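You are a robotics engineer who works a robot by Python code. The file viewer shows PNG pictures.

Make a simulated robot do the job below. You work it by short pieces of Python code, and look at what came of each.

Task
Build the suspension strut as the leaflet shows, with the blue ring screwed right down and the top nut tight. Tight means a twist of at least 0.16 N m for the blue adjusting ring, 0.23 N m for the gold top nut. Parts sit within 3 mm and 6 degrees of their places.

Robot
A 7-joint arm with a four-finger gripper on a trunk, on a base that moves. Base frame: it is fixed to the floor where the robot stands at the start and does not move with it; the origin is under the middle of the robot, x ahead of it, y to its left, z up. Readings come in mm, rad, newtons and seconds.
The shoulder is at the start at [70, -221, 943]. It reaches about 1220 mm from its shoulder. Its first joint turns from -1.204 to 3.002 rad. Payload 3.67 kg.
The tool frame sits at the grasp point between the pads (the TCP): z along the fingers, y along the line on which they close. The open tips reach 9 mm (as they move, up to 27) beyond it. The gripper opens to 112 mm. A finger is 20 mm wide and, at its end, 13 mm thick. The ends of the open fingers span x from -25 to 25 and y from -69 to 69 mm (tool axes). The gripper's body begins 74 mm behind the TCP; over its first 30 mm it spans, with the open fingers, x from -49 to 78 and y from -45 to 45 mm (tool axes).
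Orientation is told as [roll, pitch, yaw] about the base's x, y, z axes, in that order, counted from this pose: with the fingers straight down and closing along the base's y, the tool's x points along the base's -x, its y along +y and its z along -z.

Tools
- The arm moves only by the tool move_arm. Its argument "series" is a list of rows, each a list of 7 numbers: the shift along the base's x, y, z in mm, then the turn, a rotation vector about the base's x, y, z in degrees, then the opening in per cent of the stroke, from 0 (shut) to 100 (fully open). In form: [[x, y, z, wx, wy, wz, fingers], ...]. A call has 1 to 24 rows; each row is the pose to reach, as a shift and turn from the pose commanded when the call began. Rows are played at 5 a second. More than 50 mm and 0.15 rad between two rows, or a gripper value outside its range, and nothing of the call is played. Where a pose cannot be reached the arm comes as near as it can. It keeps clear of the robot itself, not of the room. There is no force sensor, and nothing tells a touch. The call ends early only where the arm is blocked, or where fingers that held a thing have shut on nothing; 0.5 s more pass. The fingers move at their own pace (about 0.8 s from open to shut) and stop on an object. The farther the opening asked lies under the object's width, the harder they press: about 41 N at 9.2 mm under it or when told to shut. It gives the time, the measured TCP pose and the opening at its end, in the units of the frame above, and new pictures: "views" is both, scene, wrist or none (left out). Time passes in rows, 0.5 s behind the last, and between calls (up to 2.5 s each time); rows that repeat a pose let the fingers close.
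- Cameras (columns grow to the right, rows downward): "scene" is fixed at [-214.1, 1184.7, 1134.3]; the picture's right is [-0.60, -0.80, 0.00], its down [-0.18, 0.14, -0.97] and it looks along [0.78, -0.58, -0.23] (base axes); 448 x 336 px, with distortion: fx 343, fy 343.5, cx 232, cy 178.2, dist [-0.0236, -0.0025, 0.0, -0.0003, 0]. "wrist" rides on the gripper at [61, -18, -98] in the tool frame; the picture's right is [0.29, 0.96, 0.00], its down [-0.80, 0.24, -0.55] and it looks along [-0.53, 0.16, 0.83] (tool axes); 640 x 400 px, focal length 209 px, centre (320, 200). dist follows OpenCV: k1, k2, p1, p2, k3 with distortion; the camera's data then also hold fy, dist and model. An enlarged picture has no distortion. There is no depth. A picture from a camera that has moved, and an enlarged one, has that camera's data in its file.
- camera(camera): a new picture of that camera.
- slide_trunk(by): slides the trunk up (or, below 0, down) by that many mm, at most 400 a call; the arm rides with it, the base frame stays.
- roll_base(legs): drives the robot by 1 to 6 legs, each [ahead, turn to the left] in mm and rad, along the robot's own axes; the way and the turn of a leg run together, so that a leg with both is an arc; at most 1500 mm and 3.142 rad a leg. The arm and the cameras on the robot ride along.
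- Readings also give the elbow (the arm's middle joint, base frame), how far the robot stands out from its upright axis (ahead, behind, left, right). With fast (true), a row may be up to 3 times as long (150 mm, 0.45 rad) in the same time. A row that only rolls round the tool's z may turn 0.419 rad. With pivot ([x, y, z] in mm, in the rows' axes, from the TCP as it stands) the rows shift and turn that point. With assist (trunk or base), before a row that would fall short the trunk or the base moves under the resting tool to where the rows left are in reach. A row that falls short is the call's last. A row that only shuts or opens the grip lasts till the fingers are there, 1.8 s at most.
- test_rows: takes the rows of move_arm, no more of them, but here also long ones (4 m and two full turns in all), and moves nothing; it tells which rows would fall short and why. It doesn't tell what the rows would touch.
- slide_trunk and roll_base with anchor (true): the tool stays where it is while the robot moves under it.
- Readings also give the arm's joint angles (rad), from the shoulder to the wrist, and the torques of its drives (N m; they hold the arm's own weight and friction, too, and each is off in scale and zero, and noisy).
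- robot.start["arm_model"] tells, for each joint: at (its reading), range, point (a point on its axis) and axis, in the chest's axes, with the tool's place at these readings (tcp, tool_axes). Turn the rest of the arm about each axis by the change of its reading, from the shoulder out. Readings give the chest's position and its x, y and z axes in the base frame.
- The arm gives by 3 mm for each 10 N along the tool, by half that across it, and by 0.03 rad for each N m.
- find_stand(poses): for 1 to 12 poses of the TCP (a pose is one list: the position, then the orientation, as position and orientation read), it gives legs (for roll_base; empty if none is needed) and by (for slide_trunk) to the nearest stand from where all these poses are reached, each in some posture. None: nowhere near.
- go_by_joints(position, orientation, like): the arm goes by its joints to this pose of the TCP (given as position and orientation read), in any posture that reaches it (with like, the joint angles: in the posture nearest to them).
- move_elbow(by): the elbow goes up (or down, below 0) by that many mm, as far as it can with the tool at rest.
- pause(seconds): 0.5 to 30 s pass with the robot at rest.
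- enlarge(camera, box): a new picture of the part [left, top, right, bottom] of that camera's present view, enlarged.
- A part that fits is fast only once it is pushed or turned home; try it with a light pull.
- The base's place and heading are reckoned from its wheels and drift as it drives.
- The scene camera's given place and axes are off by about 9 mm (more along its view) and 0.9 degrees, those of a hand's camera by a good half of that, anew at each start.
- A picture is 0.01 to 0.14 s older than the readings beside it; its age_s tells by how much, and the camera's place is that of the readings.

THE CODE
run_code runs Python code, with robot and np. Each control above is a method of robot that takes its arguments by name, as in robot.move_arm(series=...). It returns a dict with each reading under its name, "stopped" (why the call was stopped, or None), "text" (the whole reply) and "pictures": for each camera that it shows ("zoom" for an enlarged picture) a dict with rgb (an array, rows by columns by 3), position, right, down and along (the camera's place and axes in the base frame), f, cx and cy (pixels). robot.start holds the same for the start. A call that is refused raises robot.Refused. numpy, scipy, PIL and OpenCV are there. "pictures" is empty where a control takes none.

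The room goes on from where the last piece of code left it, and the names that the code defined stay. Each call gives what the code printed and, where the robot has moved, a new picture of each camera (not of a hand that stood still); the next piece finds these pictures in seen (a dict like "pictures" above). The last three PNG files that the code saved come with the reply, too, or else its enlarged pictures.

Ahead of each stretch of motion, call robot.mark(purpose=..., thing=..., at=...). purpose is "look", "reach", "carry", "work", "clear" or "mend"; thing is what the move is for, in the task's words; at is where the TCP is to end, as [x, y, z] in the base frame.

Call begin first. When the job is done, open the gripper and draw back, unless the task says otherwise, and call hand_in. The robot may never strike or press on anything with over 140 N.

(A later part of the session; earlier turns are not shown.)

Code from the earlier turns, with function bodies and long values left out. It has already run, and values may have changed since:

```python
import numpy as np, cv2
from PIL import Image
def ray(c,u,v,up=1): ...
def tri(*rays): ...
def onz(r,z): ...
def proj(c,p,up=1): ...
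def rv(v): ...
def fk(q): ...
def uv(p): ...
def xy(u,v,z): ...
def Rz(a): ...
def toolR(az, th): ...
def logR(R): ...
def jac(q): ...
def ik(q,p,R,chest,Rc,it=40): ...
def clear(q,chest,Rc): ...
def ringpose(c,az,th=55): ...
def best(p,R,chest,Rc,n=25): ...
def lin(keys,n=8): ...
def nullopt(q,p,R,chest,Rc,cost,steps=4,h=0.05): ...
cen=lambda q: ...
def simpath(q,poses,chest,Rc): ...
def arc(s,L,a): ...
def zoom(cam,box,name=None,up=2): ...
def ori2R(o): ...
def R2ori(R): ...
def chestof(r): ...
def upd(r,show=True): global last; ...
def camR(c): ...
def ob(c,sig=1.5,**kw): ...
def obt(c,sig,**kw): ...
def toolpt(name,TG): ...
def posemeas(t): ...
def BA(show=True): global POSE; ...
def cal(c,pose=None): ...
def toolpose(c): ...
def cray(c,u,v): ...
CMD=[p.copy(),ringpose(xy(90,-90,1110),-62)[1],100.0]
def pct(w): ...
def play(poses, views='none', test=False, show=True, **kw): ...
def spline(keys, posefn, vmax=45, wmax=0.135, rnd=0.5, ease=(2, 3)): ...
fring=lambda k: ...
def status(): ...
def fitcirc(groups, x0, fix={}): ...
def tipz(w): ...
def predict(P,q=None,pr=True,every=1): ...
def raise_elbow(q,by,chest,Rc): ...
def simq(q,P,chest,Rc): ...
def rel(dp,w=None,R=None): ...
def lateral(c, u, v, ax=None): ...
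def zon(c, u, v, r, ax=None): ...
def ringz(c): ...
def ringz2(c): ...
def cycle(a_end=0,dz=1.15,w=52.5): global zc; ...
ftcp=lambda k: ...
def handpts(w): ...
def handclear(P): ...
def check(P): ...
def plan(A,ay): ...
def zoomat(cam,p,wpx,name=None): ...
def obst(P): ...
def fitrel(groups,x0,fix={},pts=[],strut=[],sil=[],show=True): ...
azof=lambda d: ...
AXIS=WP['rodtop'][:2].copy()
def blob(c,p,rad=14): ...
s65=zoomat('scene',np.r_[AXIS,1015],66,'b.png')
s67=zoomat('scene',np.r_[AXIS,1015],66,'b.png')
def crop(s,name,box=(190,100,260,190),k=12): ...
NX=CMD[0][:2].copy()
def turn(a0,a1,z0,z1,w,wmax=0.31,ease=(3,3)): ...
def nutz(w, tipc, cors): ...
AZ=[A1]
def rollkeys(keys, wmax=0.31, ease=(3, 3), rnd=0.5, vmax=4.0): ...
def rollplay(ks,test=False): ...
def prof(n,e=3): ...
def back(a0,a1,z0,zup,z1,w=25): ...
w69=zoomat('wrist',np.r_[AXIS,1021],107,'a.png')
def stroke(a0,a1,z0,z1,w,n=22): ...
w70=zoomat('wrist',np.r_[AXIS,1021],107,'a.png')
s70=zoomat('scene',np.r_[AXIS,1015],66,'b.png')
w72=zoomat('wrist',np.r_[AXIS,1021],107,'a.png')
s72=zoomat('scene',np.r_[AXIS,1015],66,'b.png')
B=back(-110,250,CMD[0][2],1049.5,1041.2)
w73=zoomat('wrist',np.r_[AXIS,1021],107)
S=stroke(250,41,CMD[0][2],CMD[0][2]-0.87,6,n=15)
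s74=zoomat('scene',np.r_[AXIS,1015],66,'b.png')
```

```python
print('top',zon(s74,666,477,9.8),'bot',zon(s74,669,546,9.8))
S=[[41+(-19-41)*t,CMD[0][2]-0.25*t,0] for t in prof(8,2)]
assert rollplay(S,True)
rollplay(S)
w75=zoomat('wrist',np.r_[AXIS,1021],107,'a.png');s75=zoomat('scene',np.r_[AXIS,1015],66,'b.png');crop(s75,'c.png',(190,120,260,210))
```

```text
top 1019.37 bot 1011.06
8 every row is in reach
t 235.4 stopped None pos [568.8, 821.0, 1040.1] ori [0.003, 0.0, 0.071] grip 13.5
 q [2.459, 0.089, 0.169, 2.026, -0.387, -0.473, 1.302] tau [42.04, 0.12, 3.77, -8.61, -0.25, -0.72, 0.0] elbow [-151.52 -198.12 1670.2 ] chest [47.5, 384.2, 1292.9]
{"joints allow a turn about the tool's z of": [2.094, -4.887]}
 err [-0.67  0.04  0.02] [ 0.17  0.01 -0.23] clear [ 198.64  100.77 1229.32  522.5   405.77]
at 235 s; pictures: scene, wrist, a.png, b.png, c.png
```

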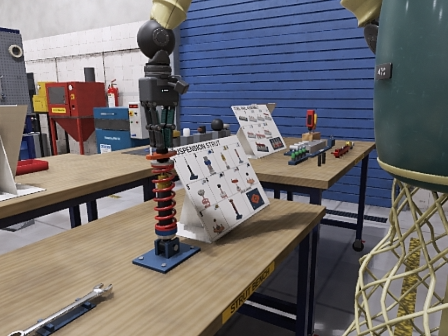

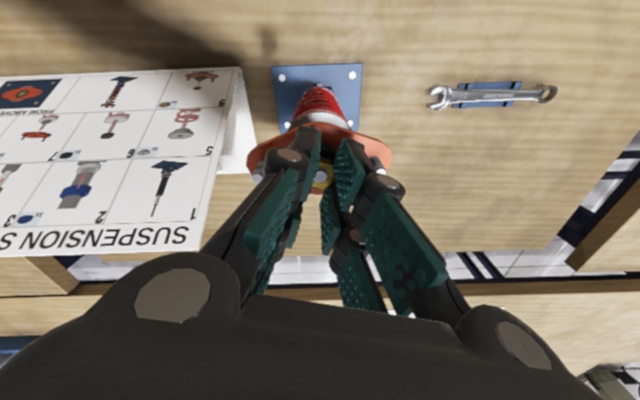

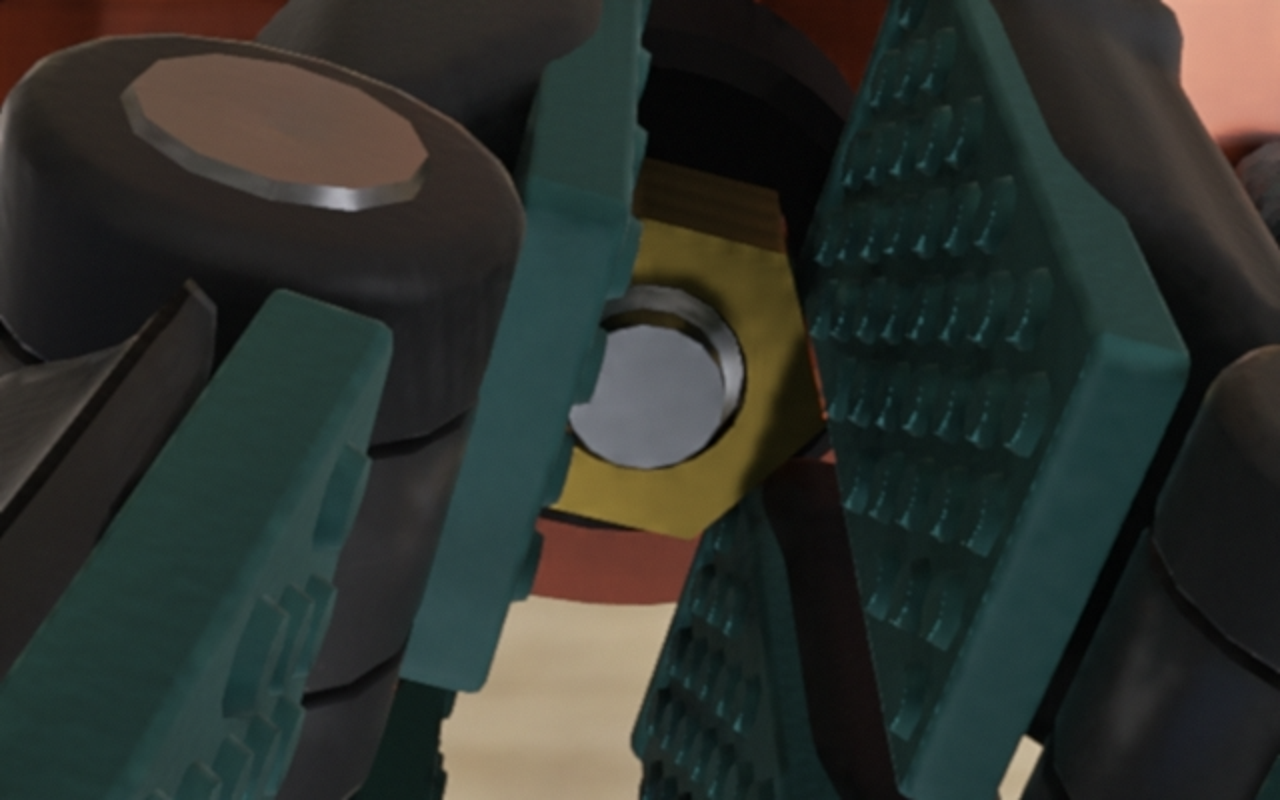

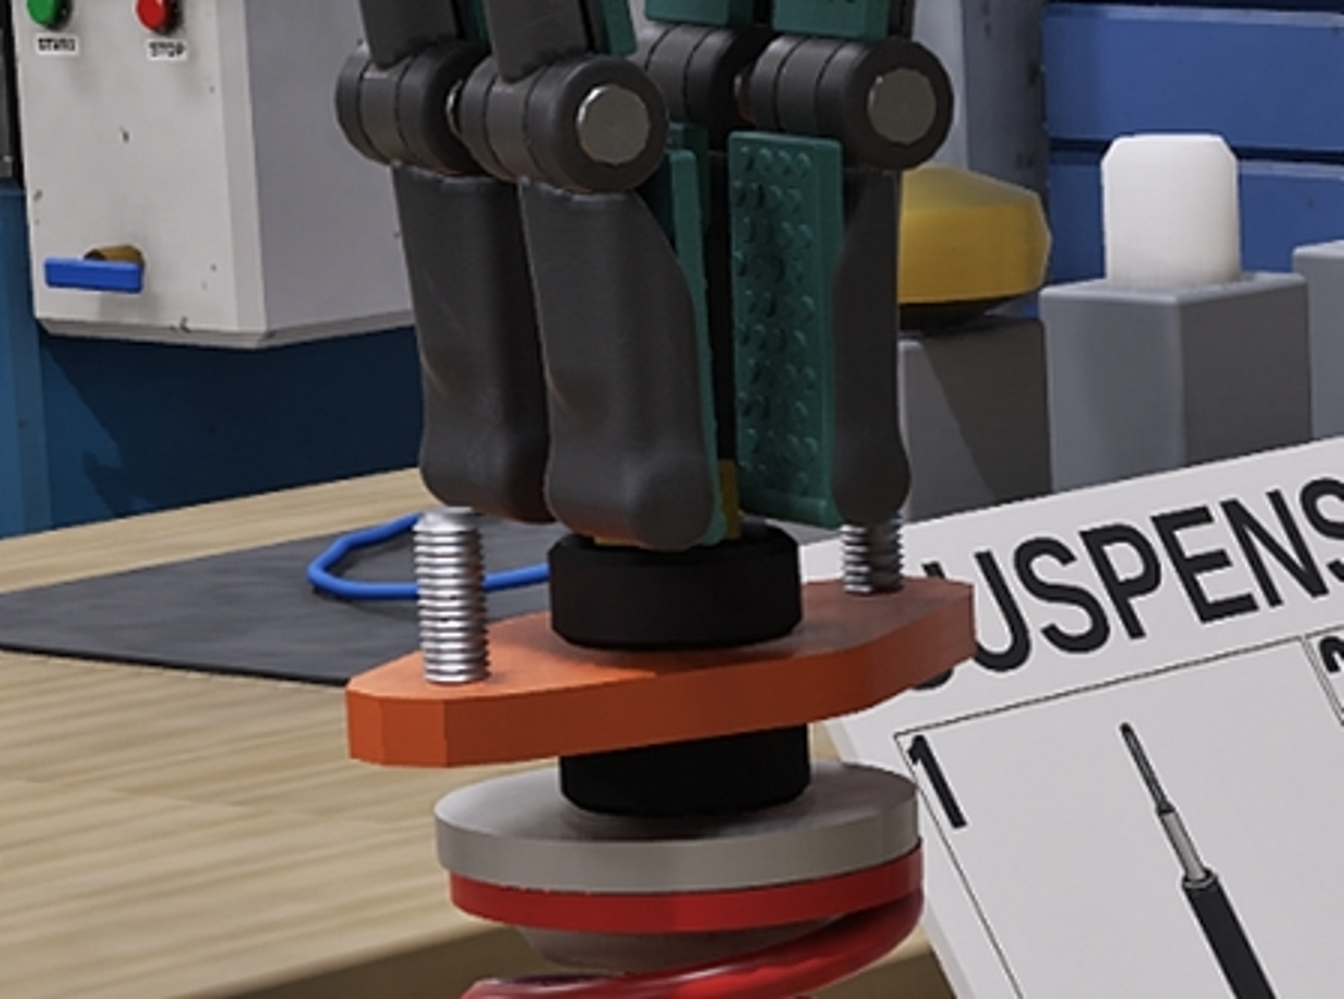

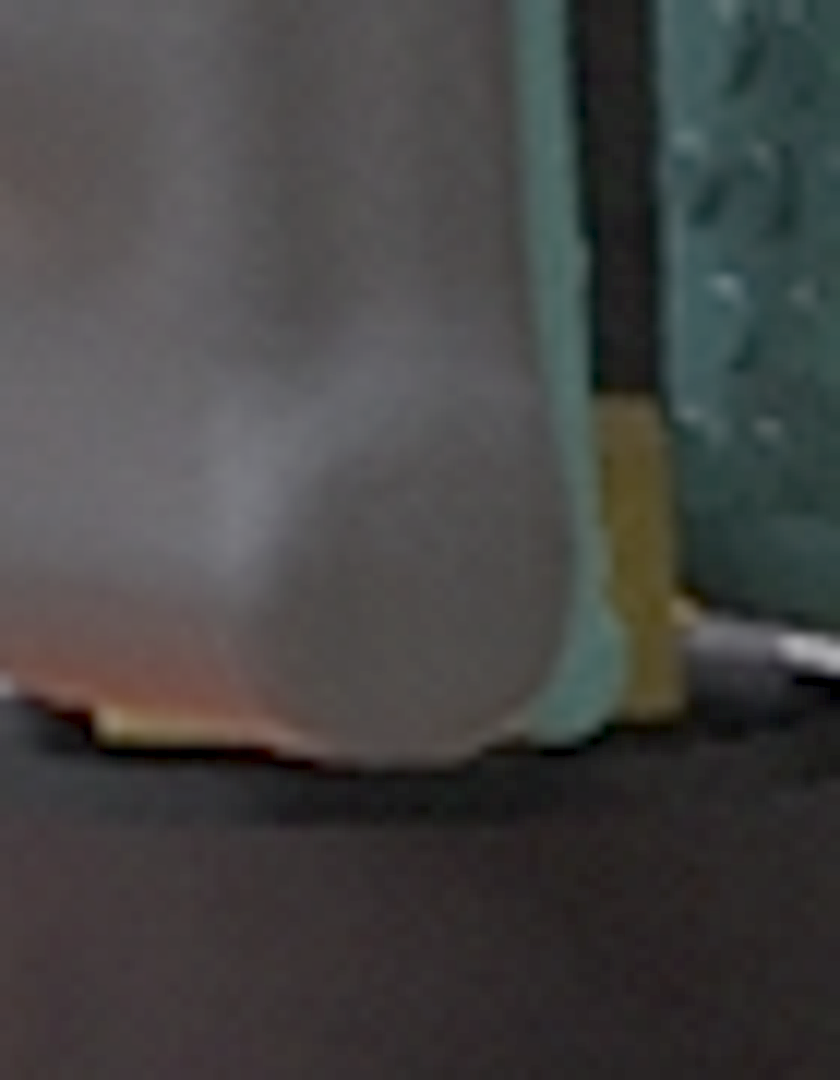

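```python
def step(da,n=6,w=0):
    a0=AZ[0];S=[[a0-da*t,CMD[0][2]-1.5*da/360*t,w] for t in prof(n,2)]
    assert rollplay(S,True)
    rollplay(S)
    w_=zoomat('wrist',np.r_[AXIS,1021],107,'a.png');s_=zoomat('scene',np.r_[AXIS,1015],66,'b.png');crop(s_,'c.png',(190,120,260,210))
    return w_,s_
w76,s76=step(45)
```

```text
6 every row is in reach
t 237.0 stopped None pos [568.8, 820.9, 1039.9] ori [0.003, 0.004, -0.708] grip 13.5
 q [2.475, -0.045, 0.073, 2.026, -0.016, -0.443, 1.756] tau [44.26, 3.47, 0.53, -11.83, -0.35, -0.05, 0.22] elbow [-195.47 -143.16 1678.5 ] chest [47.5, 383.9, 1292.9]
{"joints allow a turn about the tool's z of": [1.222, -5.76]}
 err [-0.67 -0.06  0.01] [0.28 0.06 0.13] clear [ 198.46  100.69 1229.6   522.38  405.69]
at 237 s; pictures: scene, wrist, a.png, b.png, c.png
```

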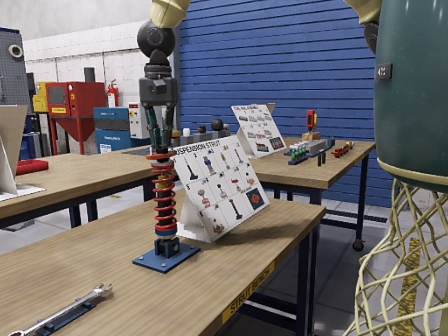

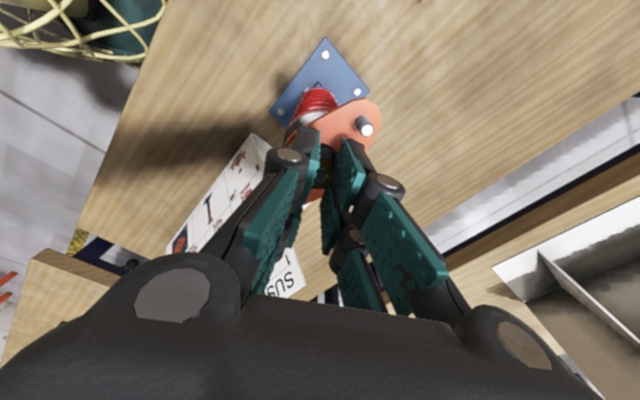

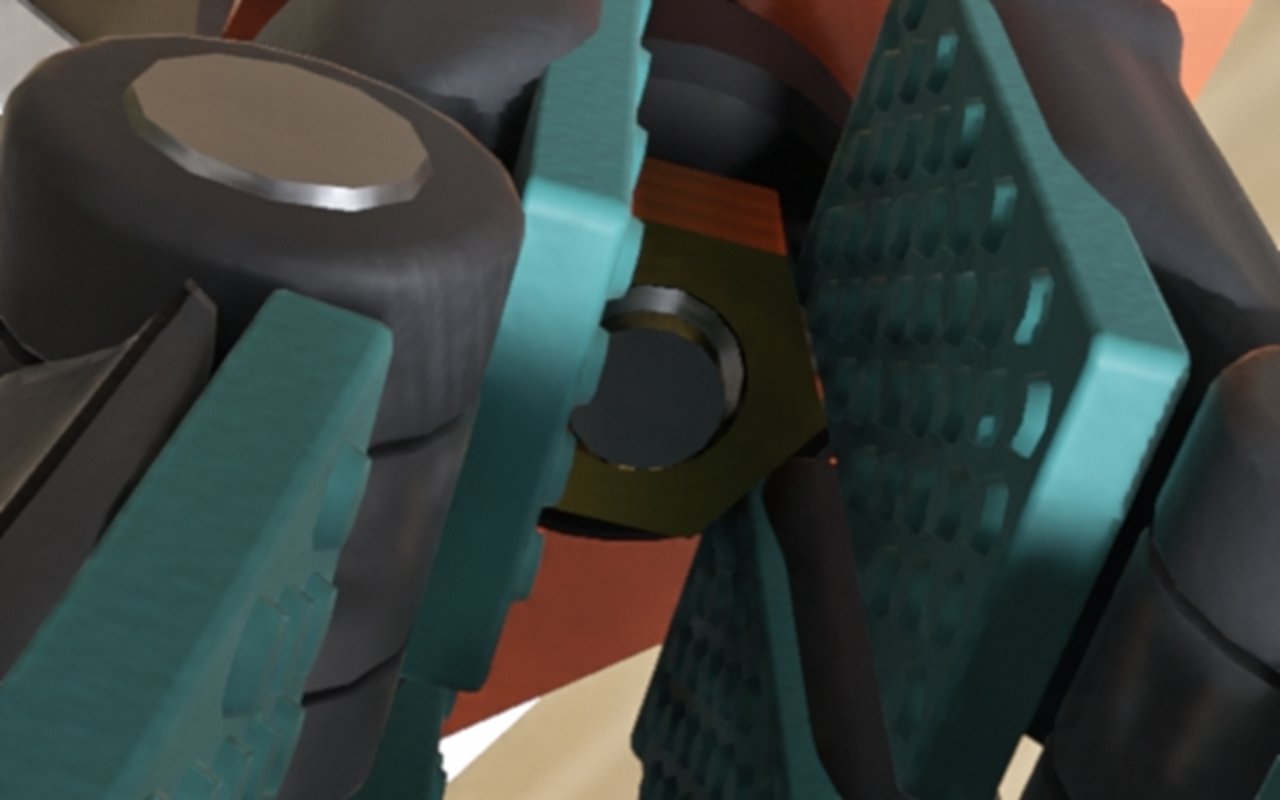

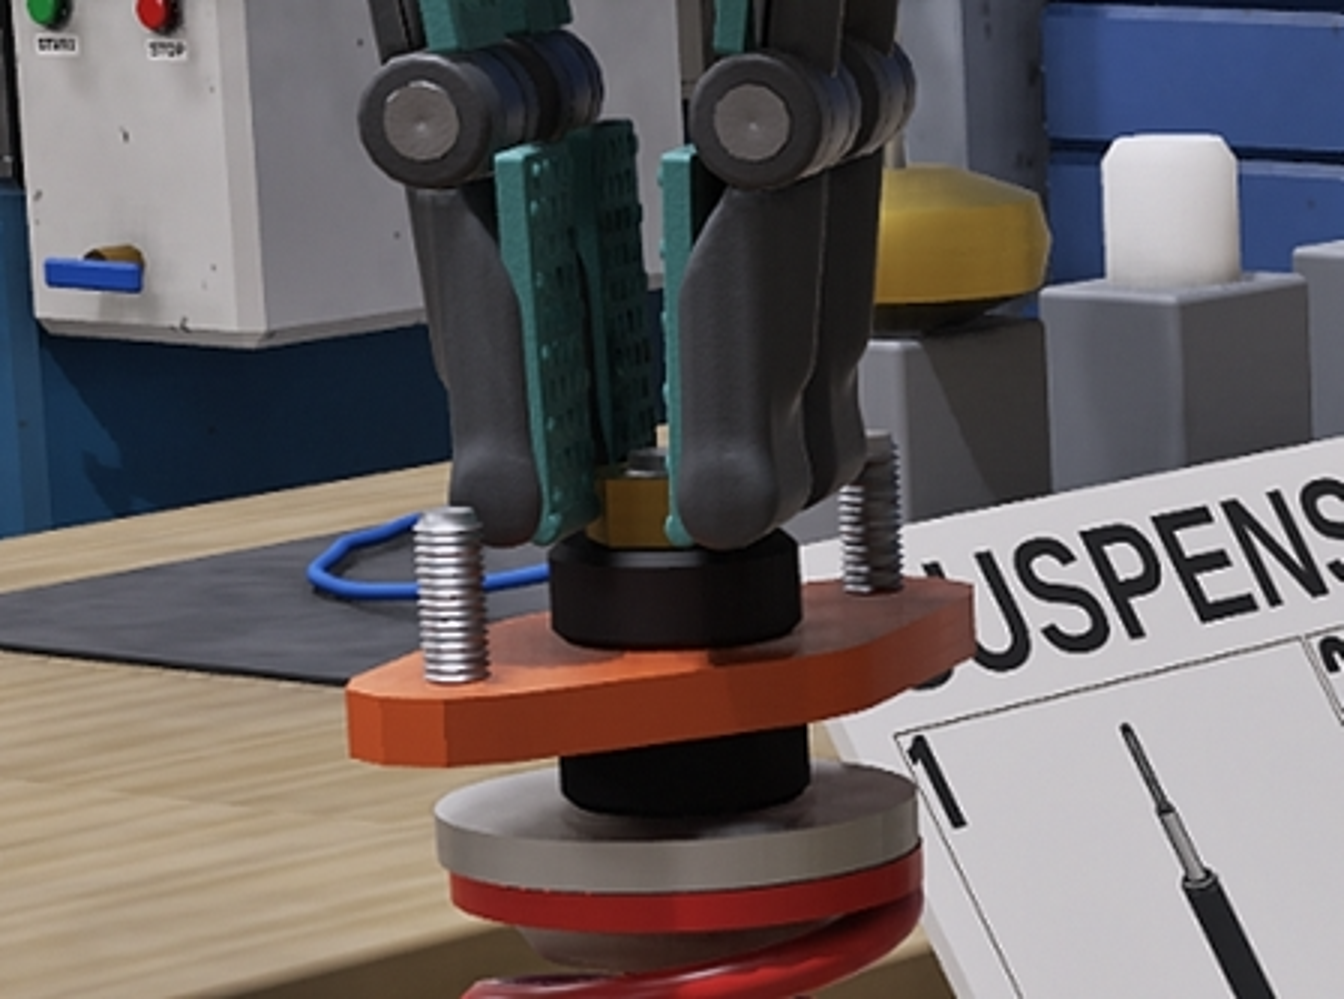

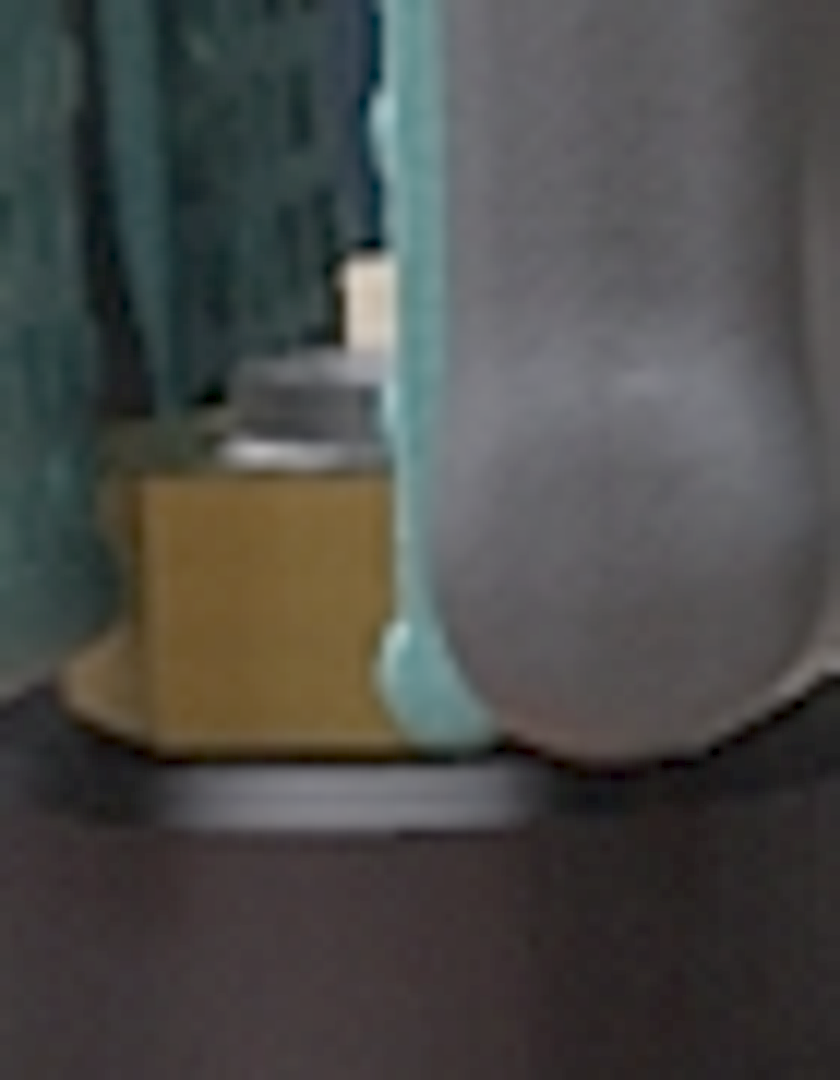

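```python
w77,s77=step(35)
```

```text
6 every row is in reach
t 238.6 stopped None pos [569.5, 821.4, 1039.3] ori [-0.002, 0.001, -1.323] grip 13.5
 q [2.477, -0.141, 0.005, 2.023, 0.25, -0.463, 2.142] tau [43.38, 4.62, -3.17, -11.96, -0.22, 0.05, 0.08] elbow [-219.43 -104.75 1674.3 ] chest [47.2, 384.1, 1292.9]
{"joints allow a turn about the tool's z of": [0.698, -6.283]}
 err [ 0.03  0.44 -0.45] [ 0.03  0.13 -0.1 ] clear [ 198.34  100.43 1228.89  522.64  405.42]
at 239 s; pictures: scene, wrist, a.png, b.png, c.png
```

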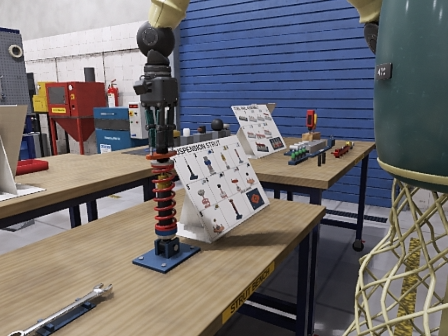

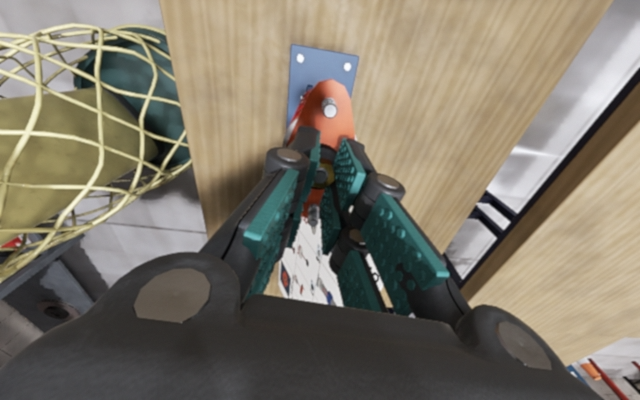

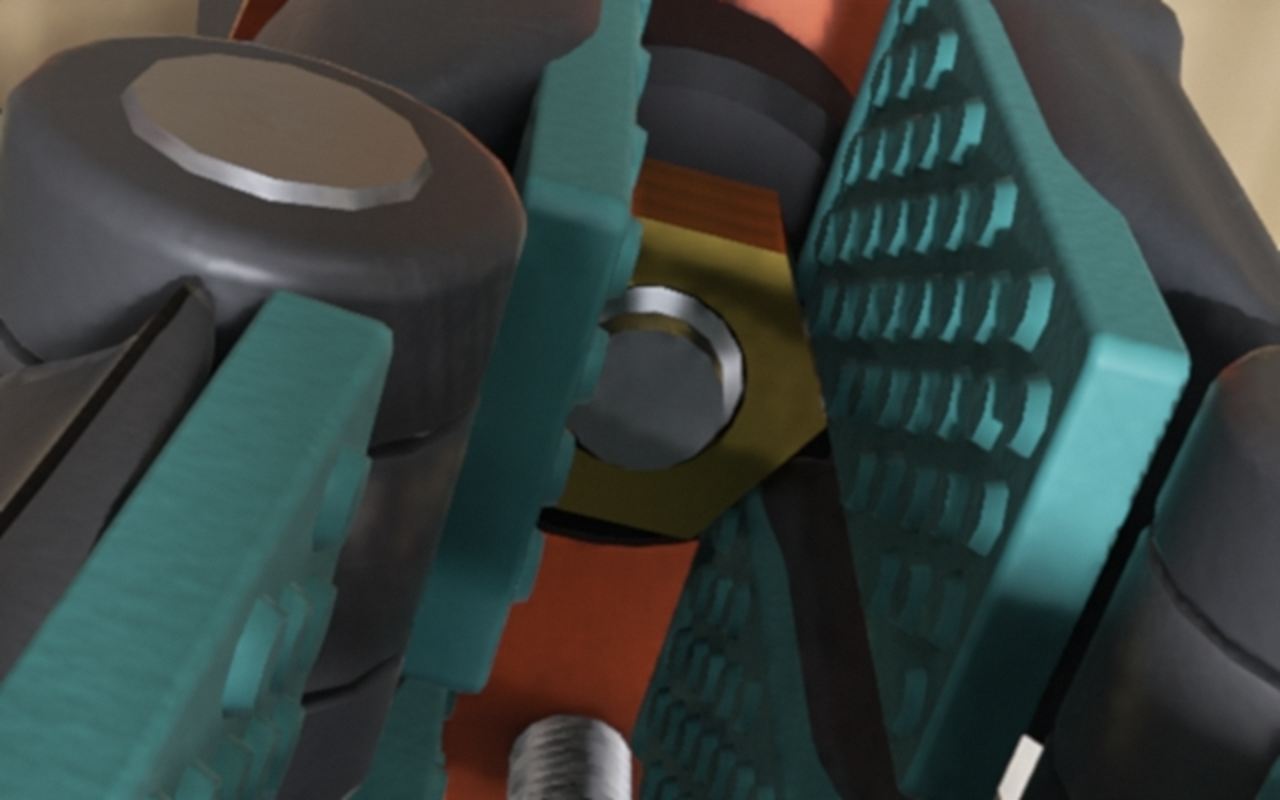

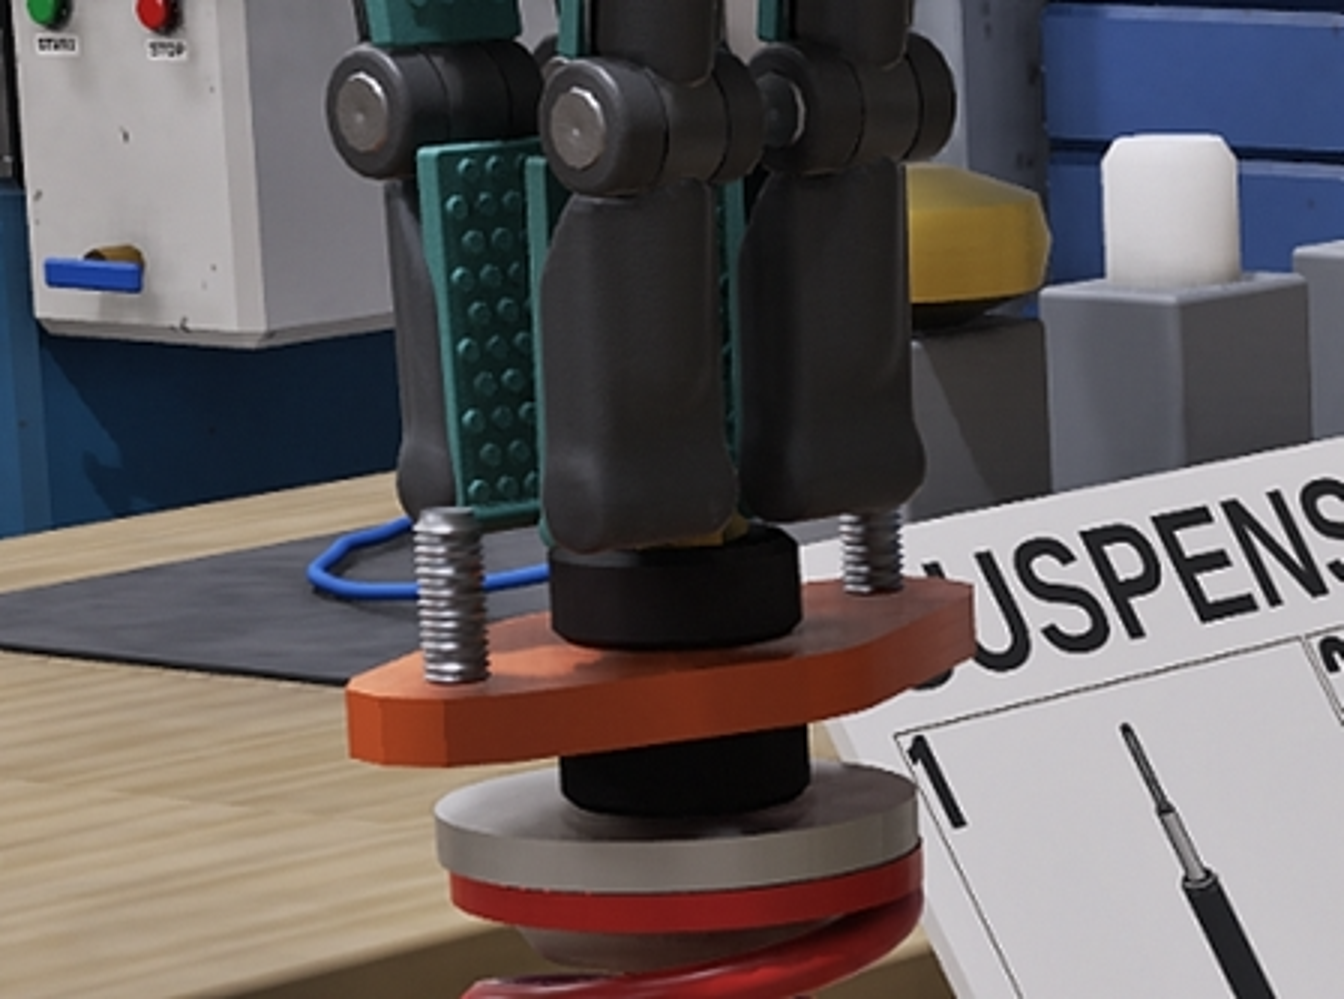

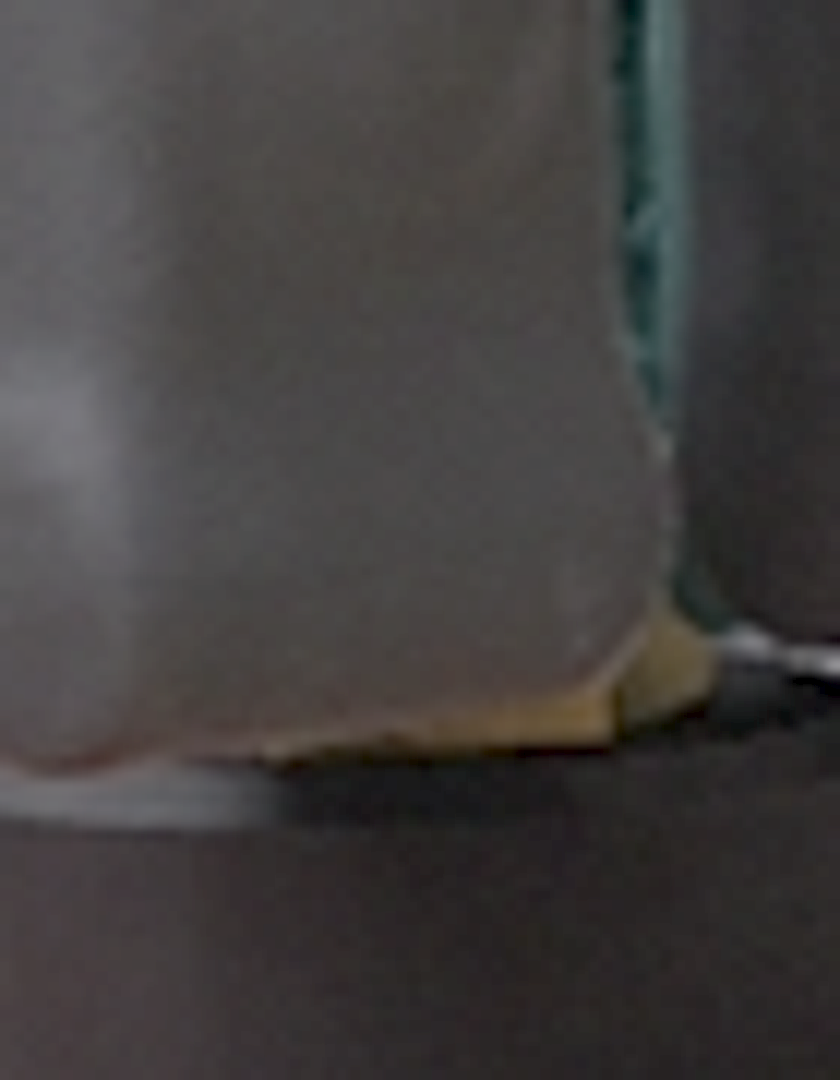

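```python
print('bush sil',lateral(s76,550,590,AXIS),lateral(s76,800,580,AXIS))
outer=[(505,50),(560,28),(640,20),(720,35),(790,80),(850,150),(888,230),(895,290)]
inner=[(500,95),(560,68),(640,59),(720,76),(790,120),(845,185),(872,270)]
tipe=[(560,360),(575,318),(605,297),(640,292),(680,306),(708,335),(715,365),(703,402),(672,428),(637,435),(598,425),(570,396)]
db=fitrel([(w69,inner,'z1','r1')],dict(x=AXIS[0],y=AXIS[1],z1=1010.5,r1=13.5),fix=dict(z1=1010.5),strut=[(w69,tipe,1021.0,4.05)],sil=[])
bc=np.array([db['x'],db['y']]);print(bc-AXIS)
print('chamfer low',zon(s76,660,567.5,15,bc),'chamfer top',zon(s76,660,559,db['r1'],bc),'bottom',zon(s76,680,650,db['r1'],bc))
print('nut bottom',zon(s76,635,549,8.6),'top',zon(s76,633,479,8.6))
Image.fromarray(np.clip((w73['rgb']/255.)**0.6*255,0,255).astype('uint8')).resize((1280,800),Image.BICUBIC).save('a.png')
crop(s76,'b.png',(170,140,280,230),10)
```

```text
bush sil [ -14.29 1004.86] [  15.49 1004.94]
{'x': 569.57, 'y': 819.87, 'r1': 13.6} sd [0.07 0.19 0.16] pose [ 1.   -0.19 -0.09  0.04  0.04 -0.  ] rms 0.77 tcp-cmd [ 0.9  -1.32  4.64]
[-0.1  -1.09]
chamfer low 1009.2 chamfer top 1010.01 bottom 998.98
nut bottom 1010.54 top 1018.99
at 239 s; pictures: a.png, b.png
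```

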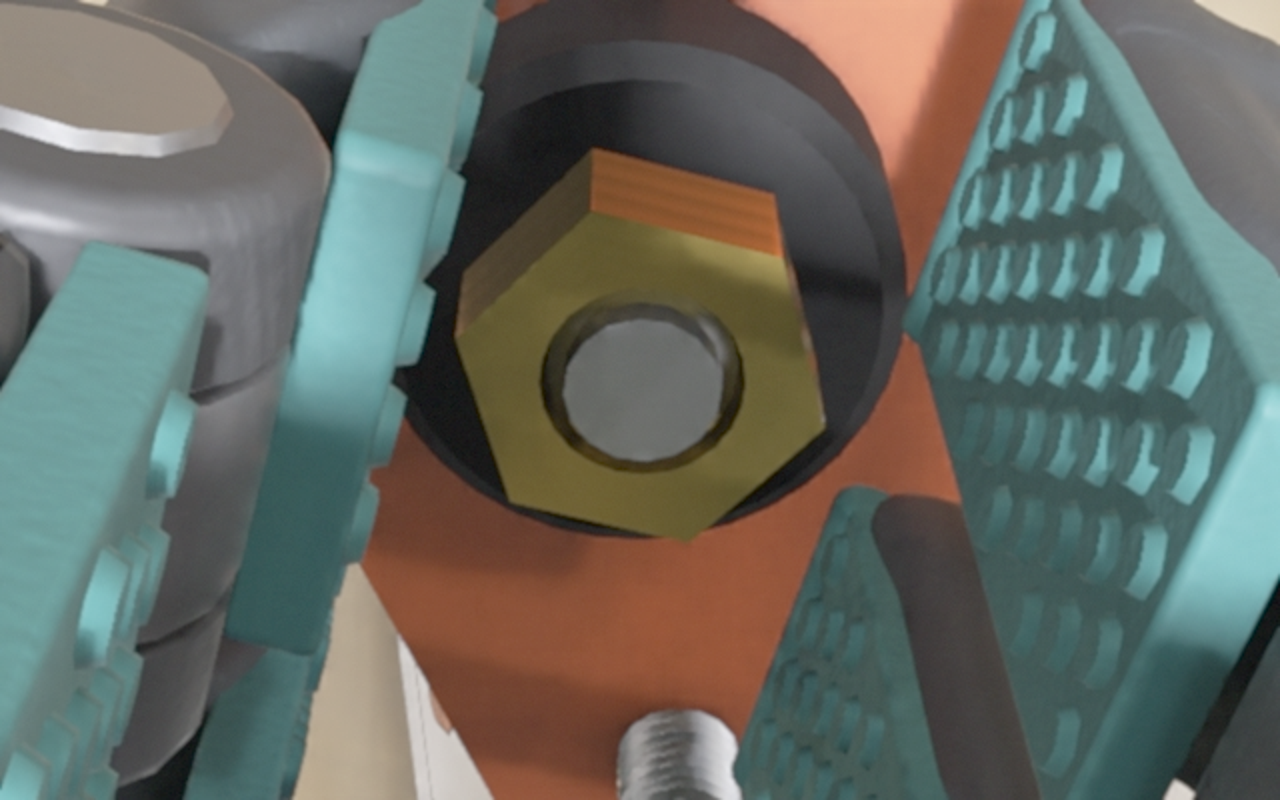

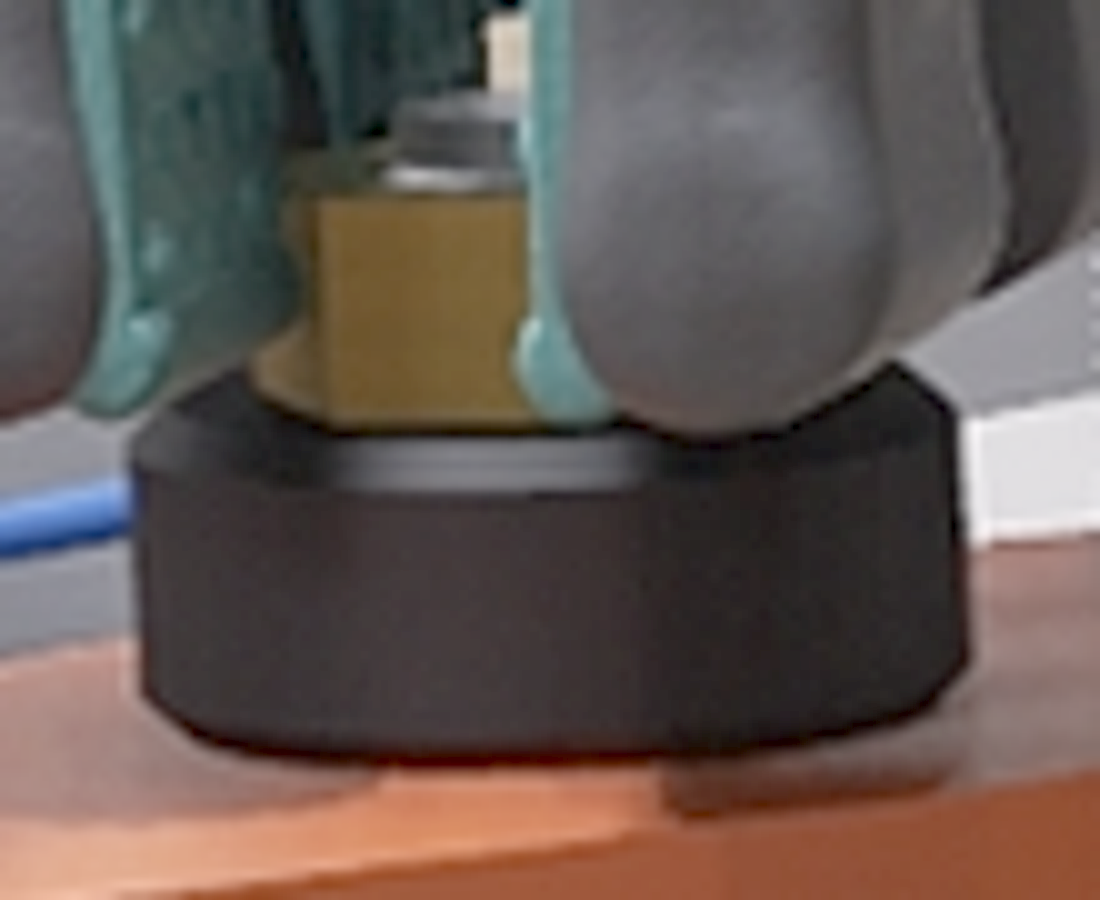

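```python
B=back(AZ[0],AZ[0]+180,CMD[0][2],1049,1039.8)
assert rollplay(B,True)
robot.mark(purpose='reach',thing='gold top nut',at=[*map(float,NX),1039.8])
rollplay(B)
w78=zoomat('wrist',np.r_[AXIS,1021],107);s78=zoomat('scene',np.r_[AXIS,1015],66)
robot.mark(purpose='work',thing='gold top nut',at=[*map(float,NX),1039.5])
a0=AZ[0];S=[[a0,CMD[0][2],0]]+[[a0-40*t,CMD[0][2]-0.17*t,0] for t in prof(6,2)]
assert rollplay(S,True);rollplay(S)
w79=zoomat('wrist',np.r_[AXIS,1021],107,'a.png');s79=zoomat('scene',np.r_[AXIS,1015],66,'b.png');crop(s79,'c.png',(170,140,280,230),10)
```

```text
15 every row is in reach
t 242.3 stopped None pos [569.2, 820.7, 1040.8] ori [-0.004, -0.002, 1.818] grip 24.4
 q [2.365, 0.394, 0.421, 2.028, -0.988, -0.698, 0.042] tau [43.31, -5.61, 12.1, -8.92, -0.11, -0.18, 0.17] elbow [ -68.57 -318.99 1615.4 ] chest [47.8, 383.8, 1292.4]
{"joints allow a turn about the tool's z of": [3.84, -3.142]}
 err [-0.27 -0.26  1.  ] [ 0.17 -0.19 -0.14] clear [ 198.78  100.74 1230.27  521.76  405.74]
7 every row is in reach
t 244.5 stopped None pos [570.7, 821.9, 1039.4] ori [0.002, -0.007, 1.13] grip 13.6
 q [2.412, 0.272, 0.312, 2.026, -0.791, -0.588, 0.581] tau [42.23, -1.71, 8.92, -9.61, -0.06, -0.35, 0.16] elbow [-101.45 -270.97 1646.1 ] chest [47.5, 383.7, 1293.3]
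{"joints allow a turn about the tool's z of": [3.142, -3.84]}
 err [ 1.23  0.94 -0.23] [ 0.41 -0.07  0.44] clear [ 198.63  100.63 1229.84  522.63  405.63]
at 244 s; pictures: scene, wrist, a.png, b.png, c.png
```

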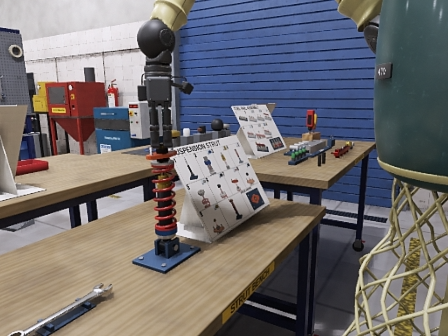

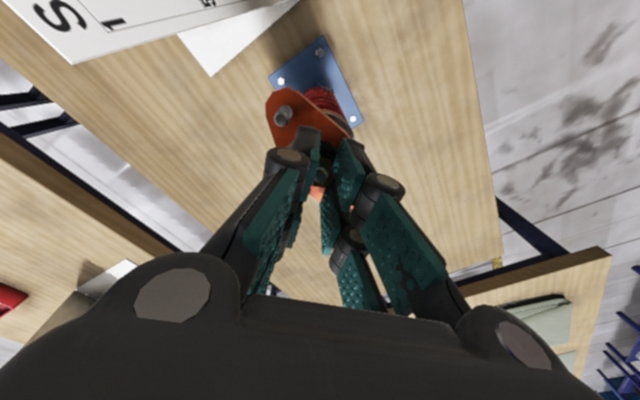

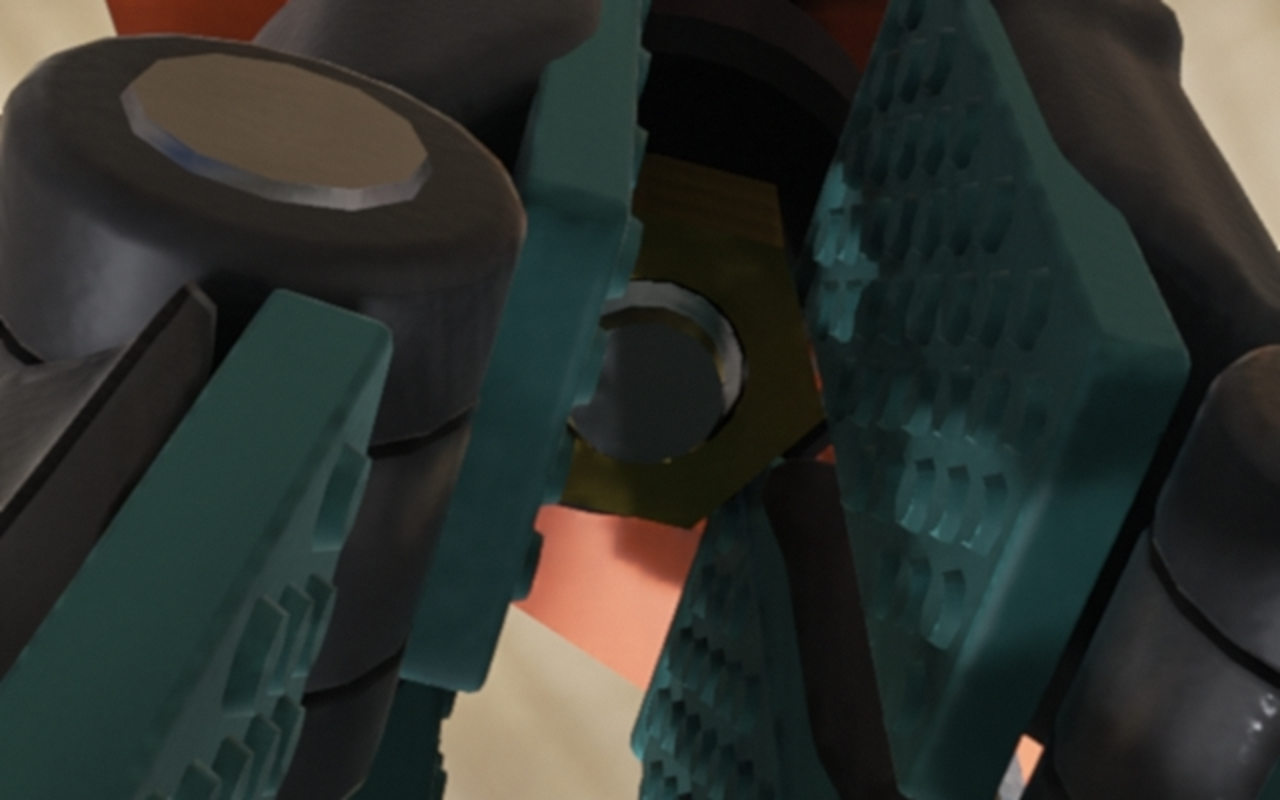

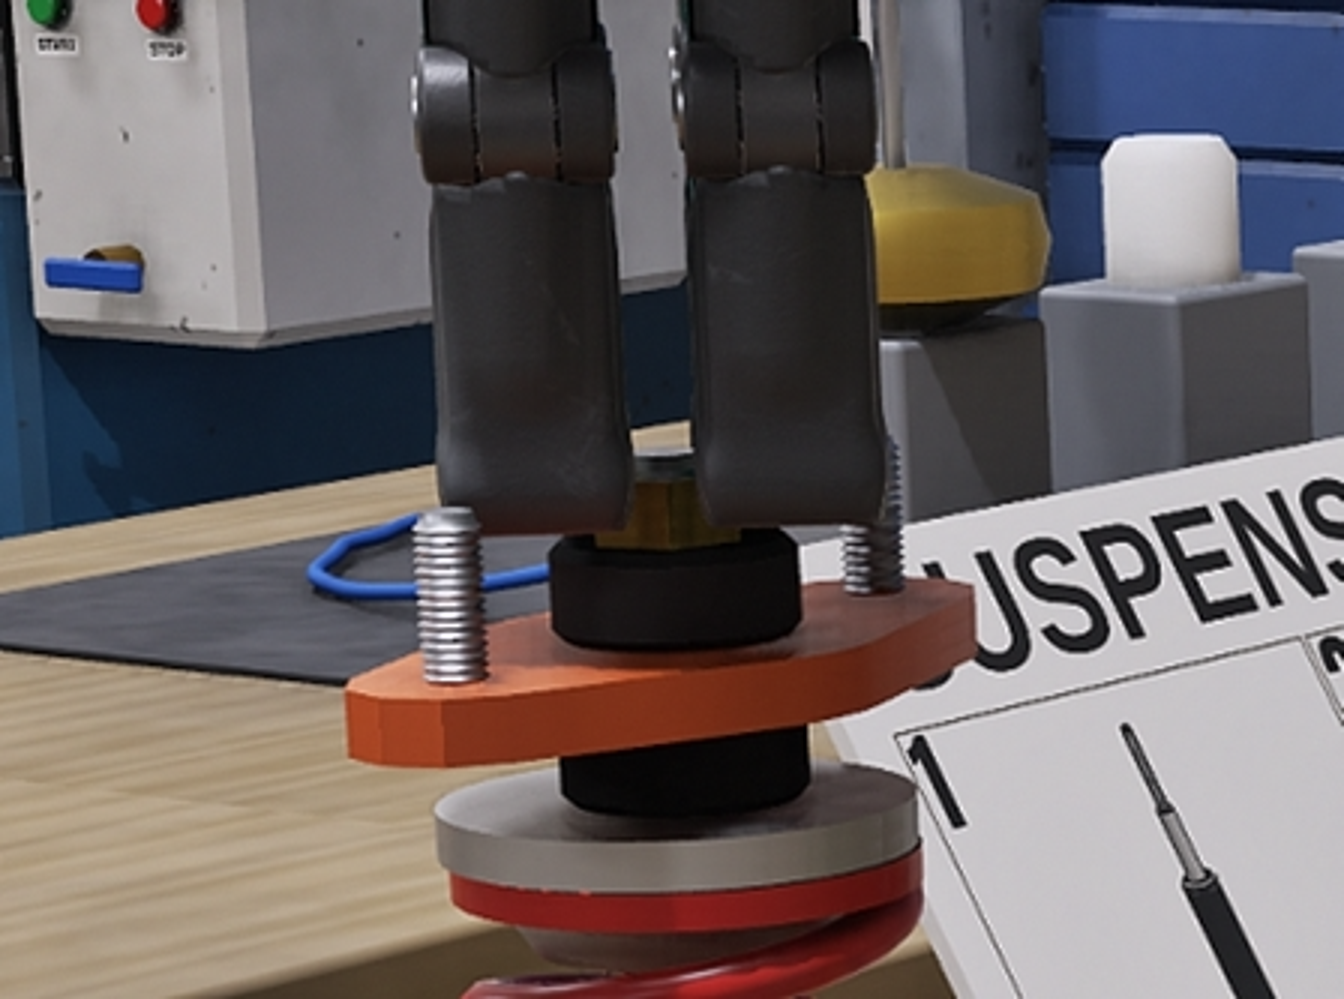

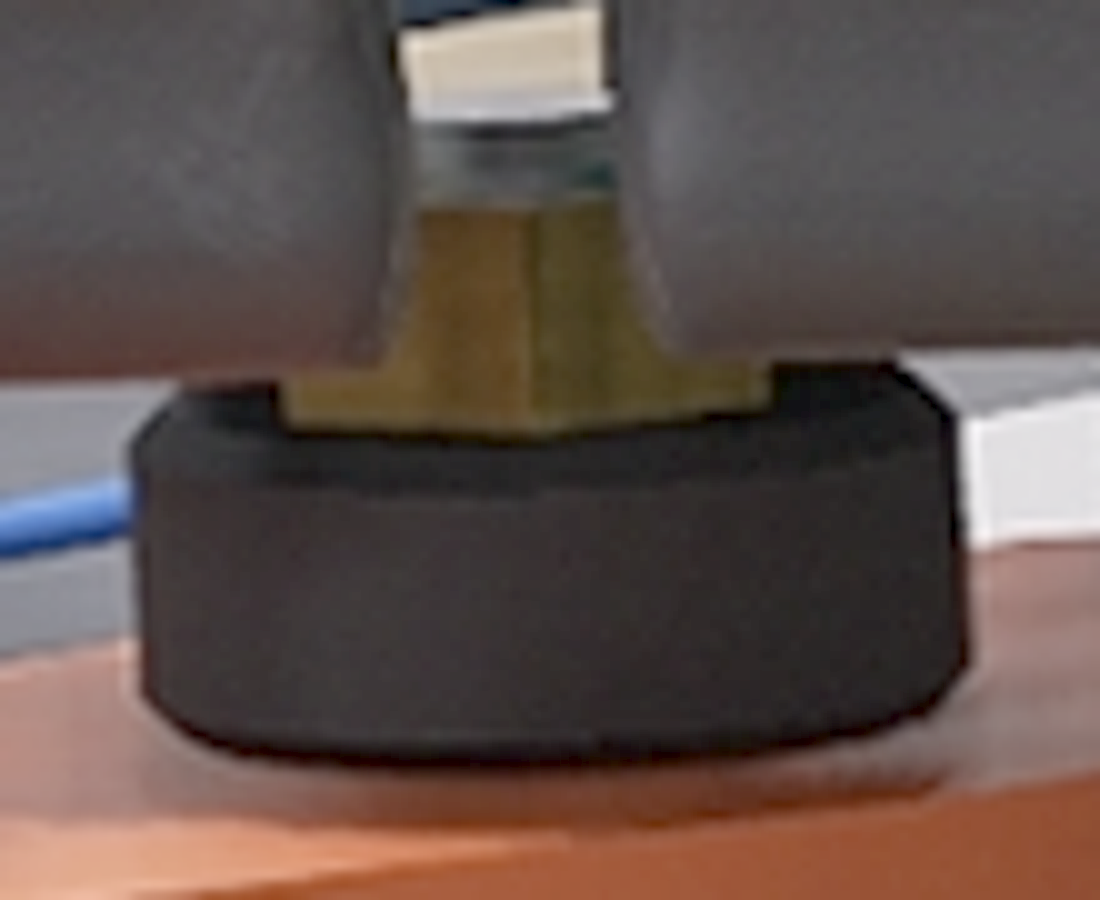

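```python
import cv2
def shift(a,b,box):
    g=lambda s:cv2.resize(cv2.cvtColor(s['rgb'],cv2.COLOR_RGB2GRAY).astype('float32'),None,fx=3,fy=3,interpolation=cv2.INTER_CUBIC)
    A=g(a);Bm=g(b);x0,y0,x1,y1=box;m=45
    r=cv2.matchTemplate(Bm[y0-15:y1+15,x0-m:x1+m],A[y0:y1,x0:x1],cv2.TM_CCOEFF_NORMED);j,i=np.unravel_index(r.argmax(),r.shape)
    sub=lambda a,b,c:0.5*(a-c)/(a-2*b+c)
    return np.round([i-m+sub(*r[j,i-1:i+2]),j-15+sub(*r[j-1:j+2,i]),r.max()],2)
def mountchk(s):
    L=shift(s65,s,(405,590,500,700));R_=shift(s65,s,(830,550,915,600));T=shift(s65,s,(335,680,470,775));Bu=shift(s65,s,(540,580,815,665));Se=shift(s65,s,(425,790,930,900))
    print('studL',L,'studR',R_,'tip',T,'bush',Bu,'seat',Se,'turn deg',round((L[0]-R_[0])/8.35/(76*np.cos(np.radians(41.5)))*57.3,2))
for s in (s67,s72,s74,s76,s77,s78,s79): mountchk(s)
```

```text
studL [0.08 0.01 1.  ] studR [-0.04  0.02  1.  ] tip [0.02 0.02 1.  ] bush [-0.07  0.3   0.99] seat [0.   0.03 1.  ] turn deg 0.01
studL [-17.16  -0.62   0.63] studR [-0.    0.03  1.  ] tip [ 0.07 -0.61  0.88] bush [0.11 0.11 0.97] seat [0.04 0.11 0.99] turn deg -2.07
studL [0.13 0.   1.  ] studR [-0.02  0.03  1.  ] tip [0.01 0.02 1.  ] bush [-0.12  0.34  0.98] seat [0.01 0.06 1.  ] turn deg 0.02
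studL [0.12 0.   1.  ] studR [-0.03  0.02  1.  ] tip [0.   0.01 1.  ] bush [-0.1  -0.9   0.89] seat [0.03 0.06 1.  ] turn deg 0.02
studL [-3.1  -0.03  0.8 ] studR [0.01 0.03 1.  ] tip [-0.28 -0.27  0.95] bush [ 0.11 -0.27  0.96] seat [0.05 0.18 0.99] turn deg -0.37
studL [0.11 0.   0.99] studR [-0.37 -0.07  0.97] tip [ 0.05 -0.01  1.  ] bush [-0.14  0.17  0.98] seat [0.06 0.24 0.99] turn deg 0.06
studL [-0.76  0.62  0.96] studR [0.86 0.75 0.98] tip [-1.08  0.41  0.99] bush [0.02 1.08 0.98] seat [0.01 0.29 1.  ] turn deg -0.2
at 244 s; pictures: none, as the robot has not moved
```

```python
w80,s80=step(12,3);mountchk(s80)
```

```text
3 every row is in reach
t 245.3 stopped None pos [570.7, 821.9, 1039.4] ori [0.004, -0.003, 0.923] grip 13.6
 q [2.423, 0.239, 0.284, 2.026, -0.726, -0.56, 0.737] tau [41.18, -1.84, 6.52, -9.49, 0.05, -0.25, 0.32] elbow [-111.1  -258.98 1650.1 ] chest [46.4, 382.6, 1293.7]
{"joints allow a turn about the tool's z of": [2.967, -4.189]}
 err [ 1.23  0.94 -0.18] [0.28 0.08 0.58] clear [ 199.33  101.32 1231.24  523.22  406.31]
studL [-2.09  0.61  0.96] studR [2.01 0.94 0.98] tip [-2.33  0.37  0.99] bush [0.09 1.04 0.99] seat [0.02 0.29 1.  ] turn deg -0.49
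at 245 s; pictures: scene, wrist, a.png, b.png, c.png
```

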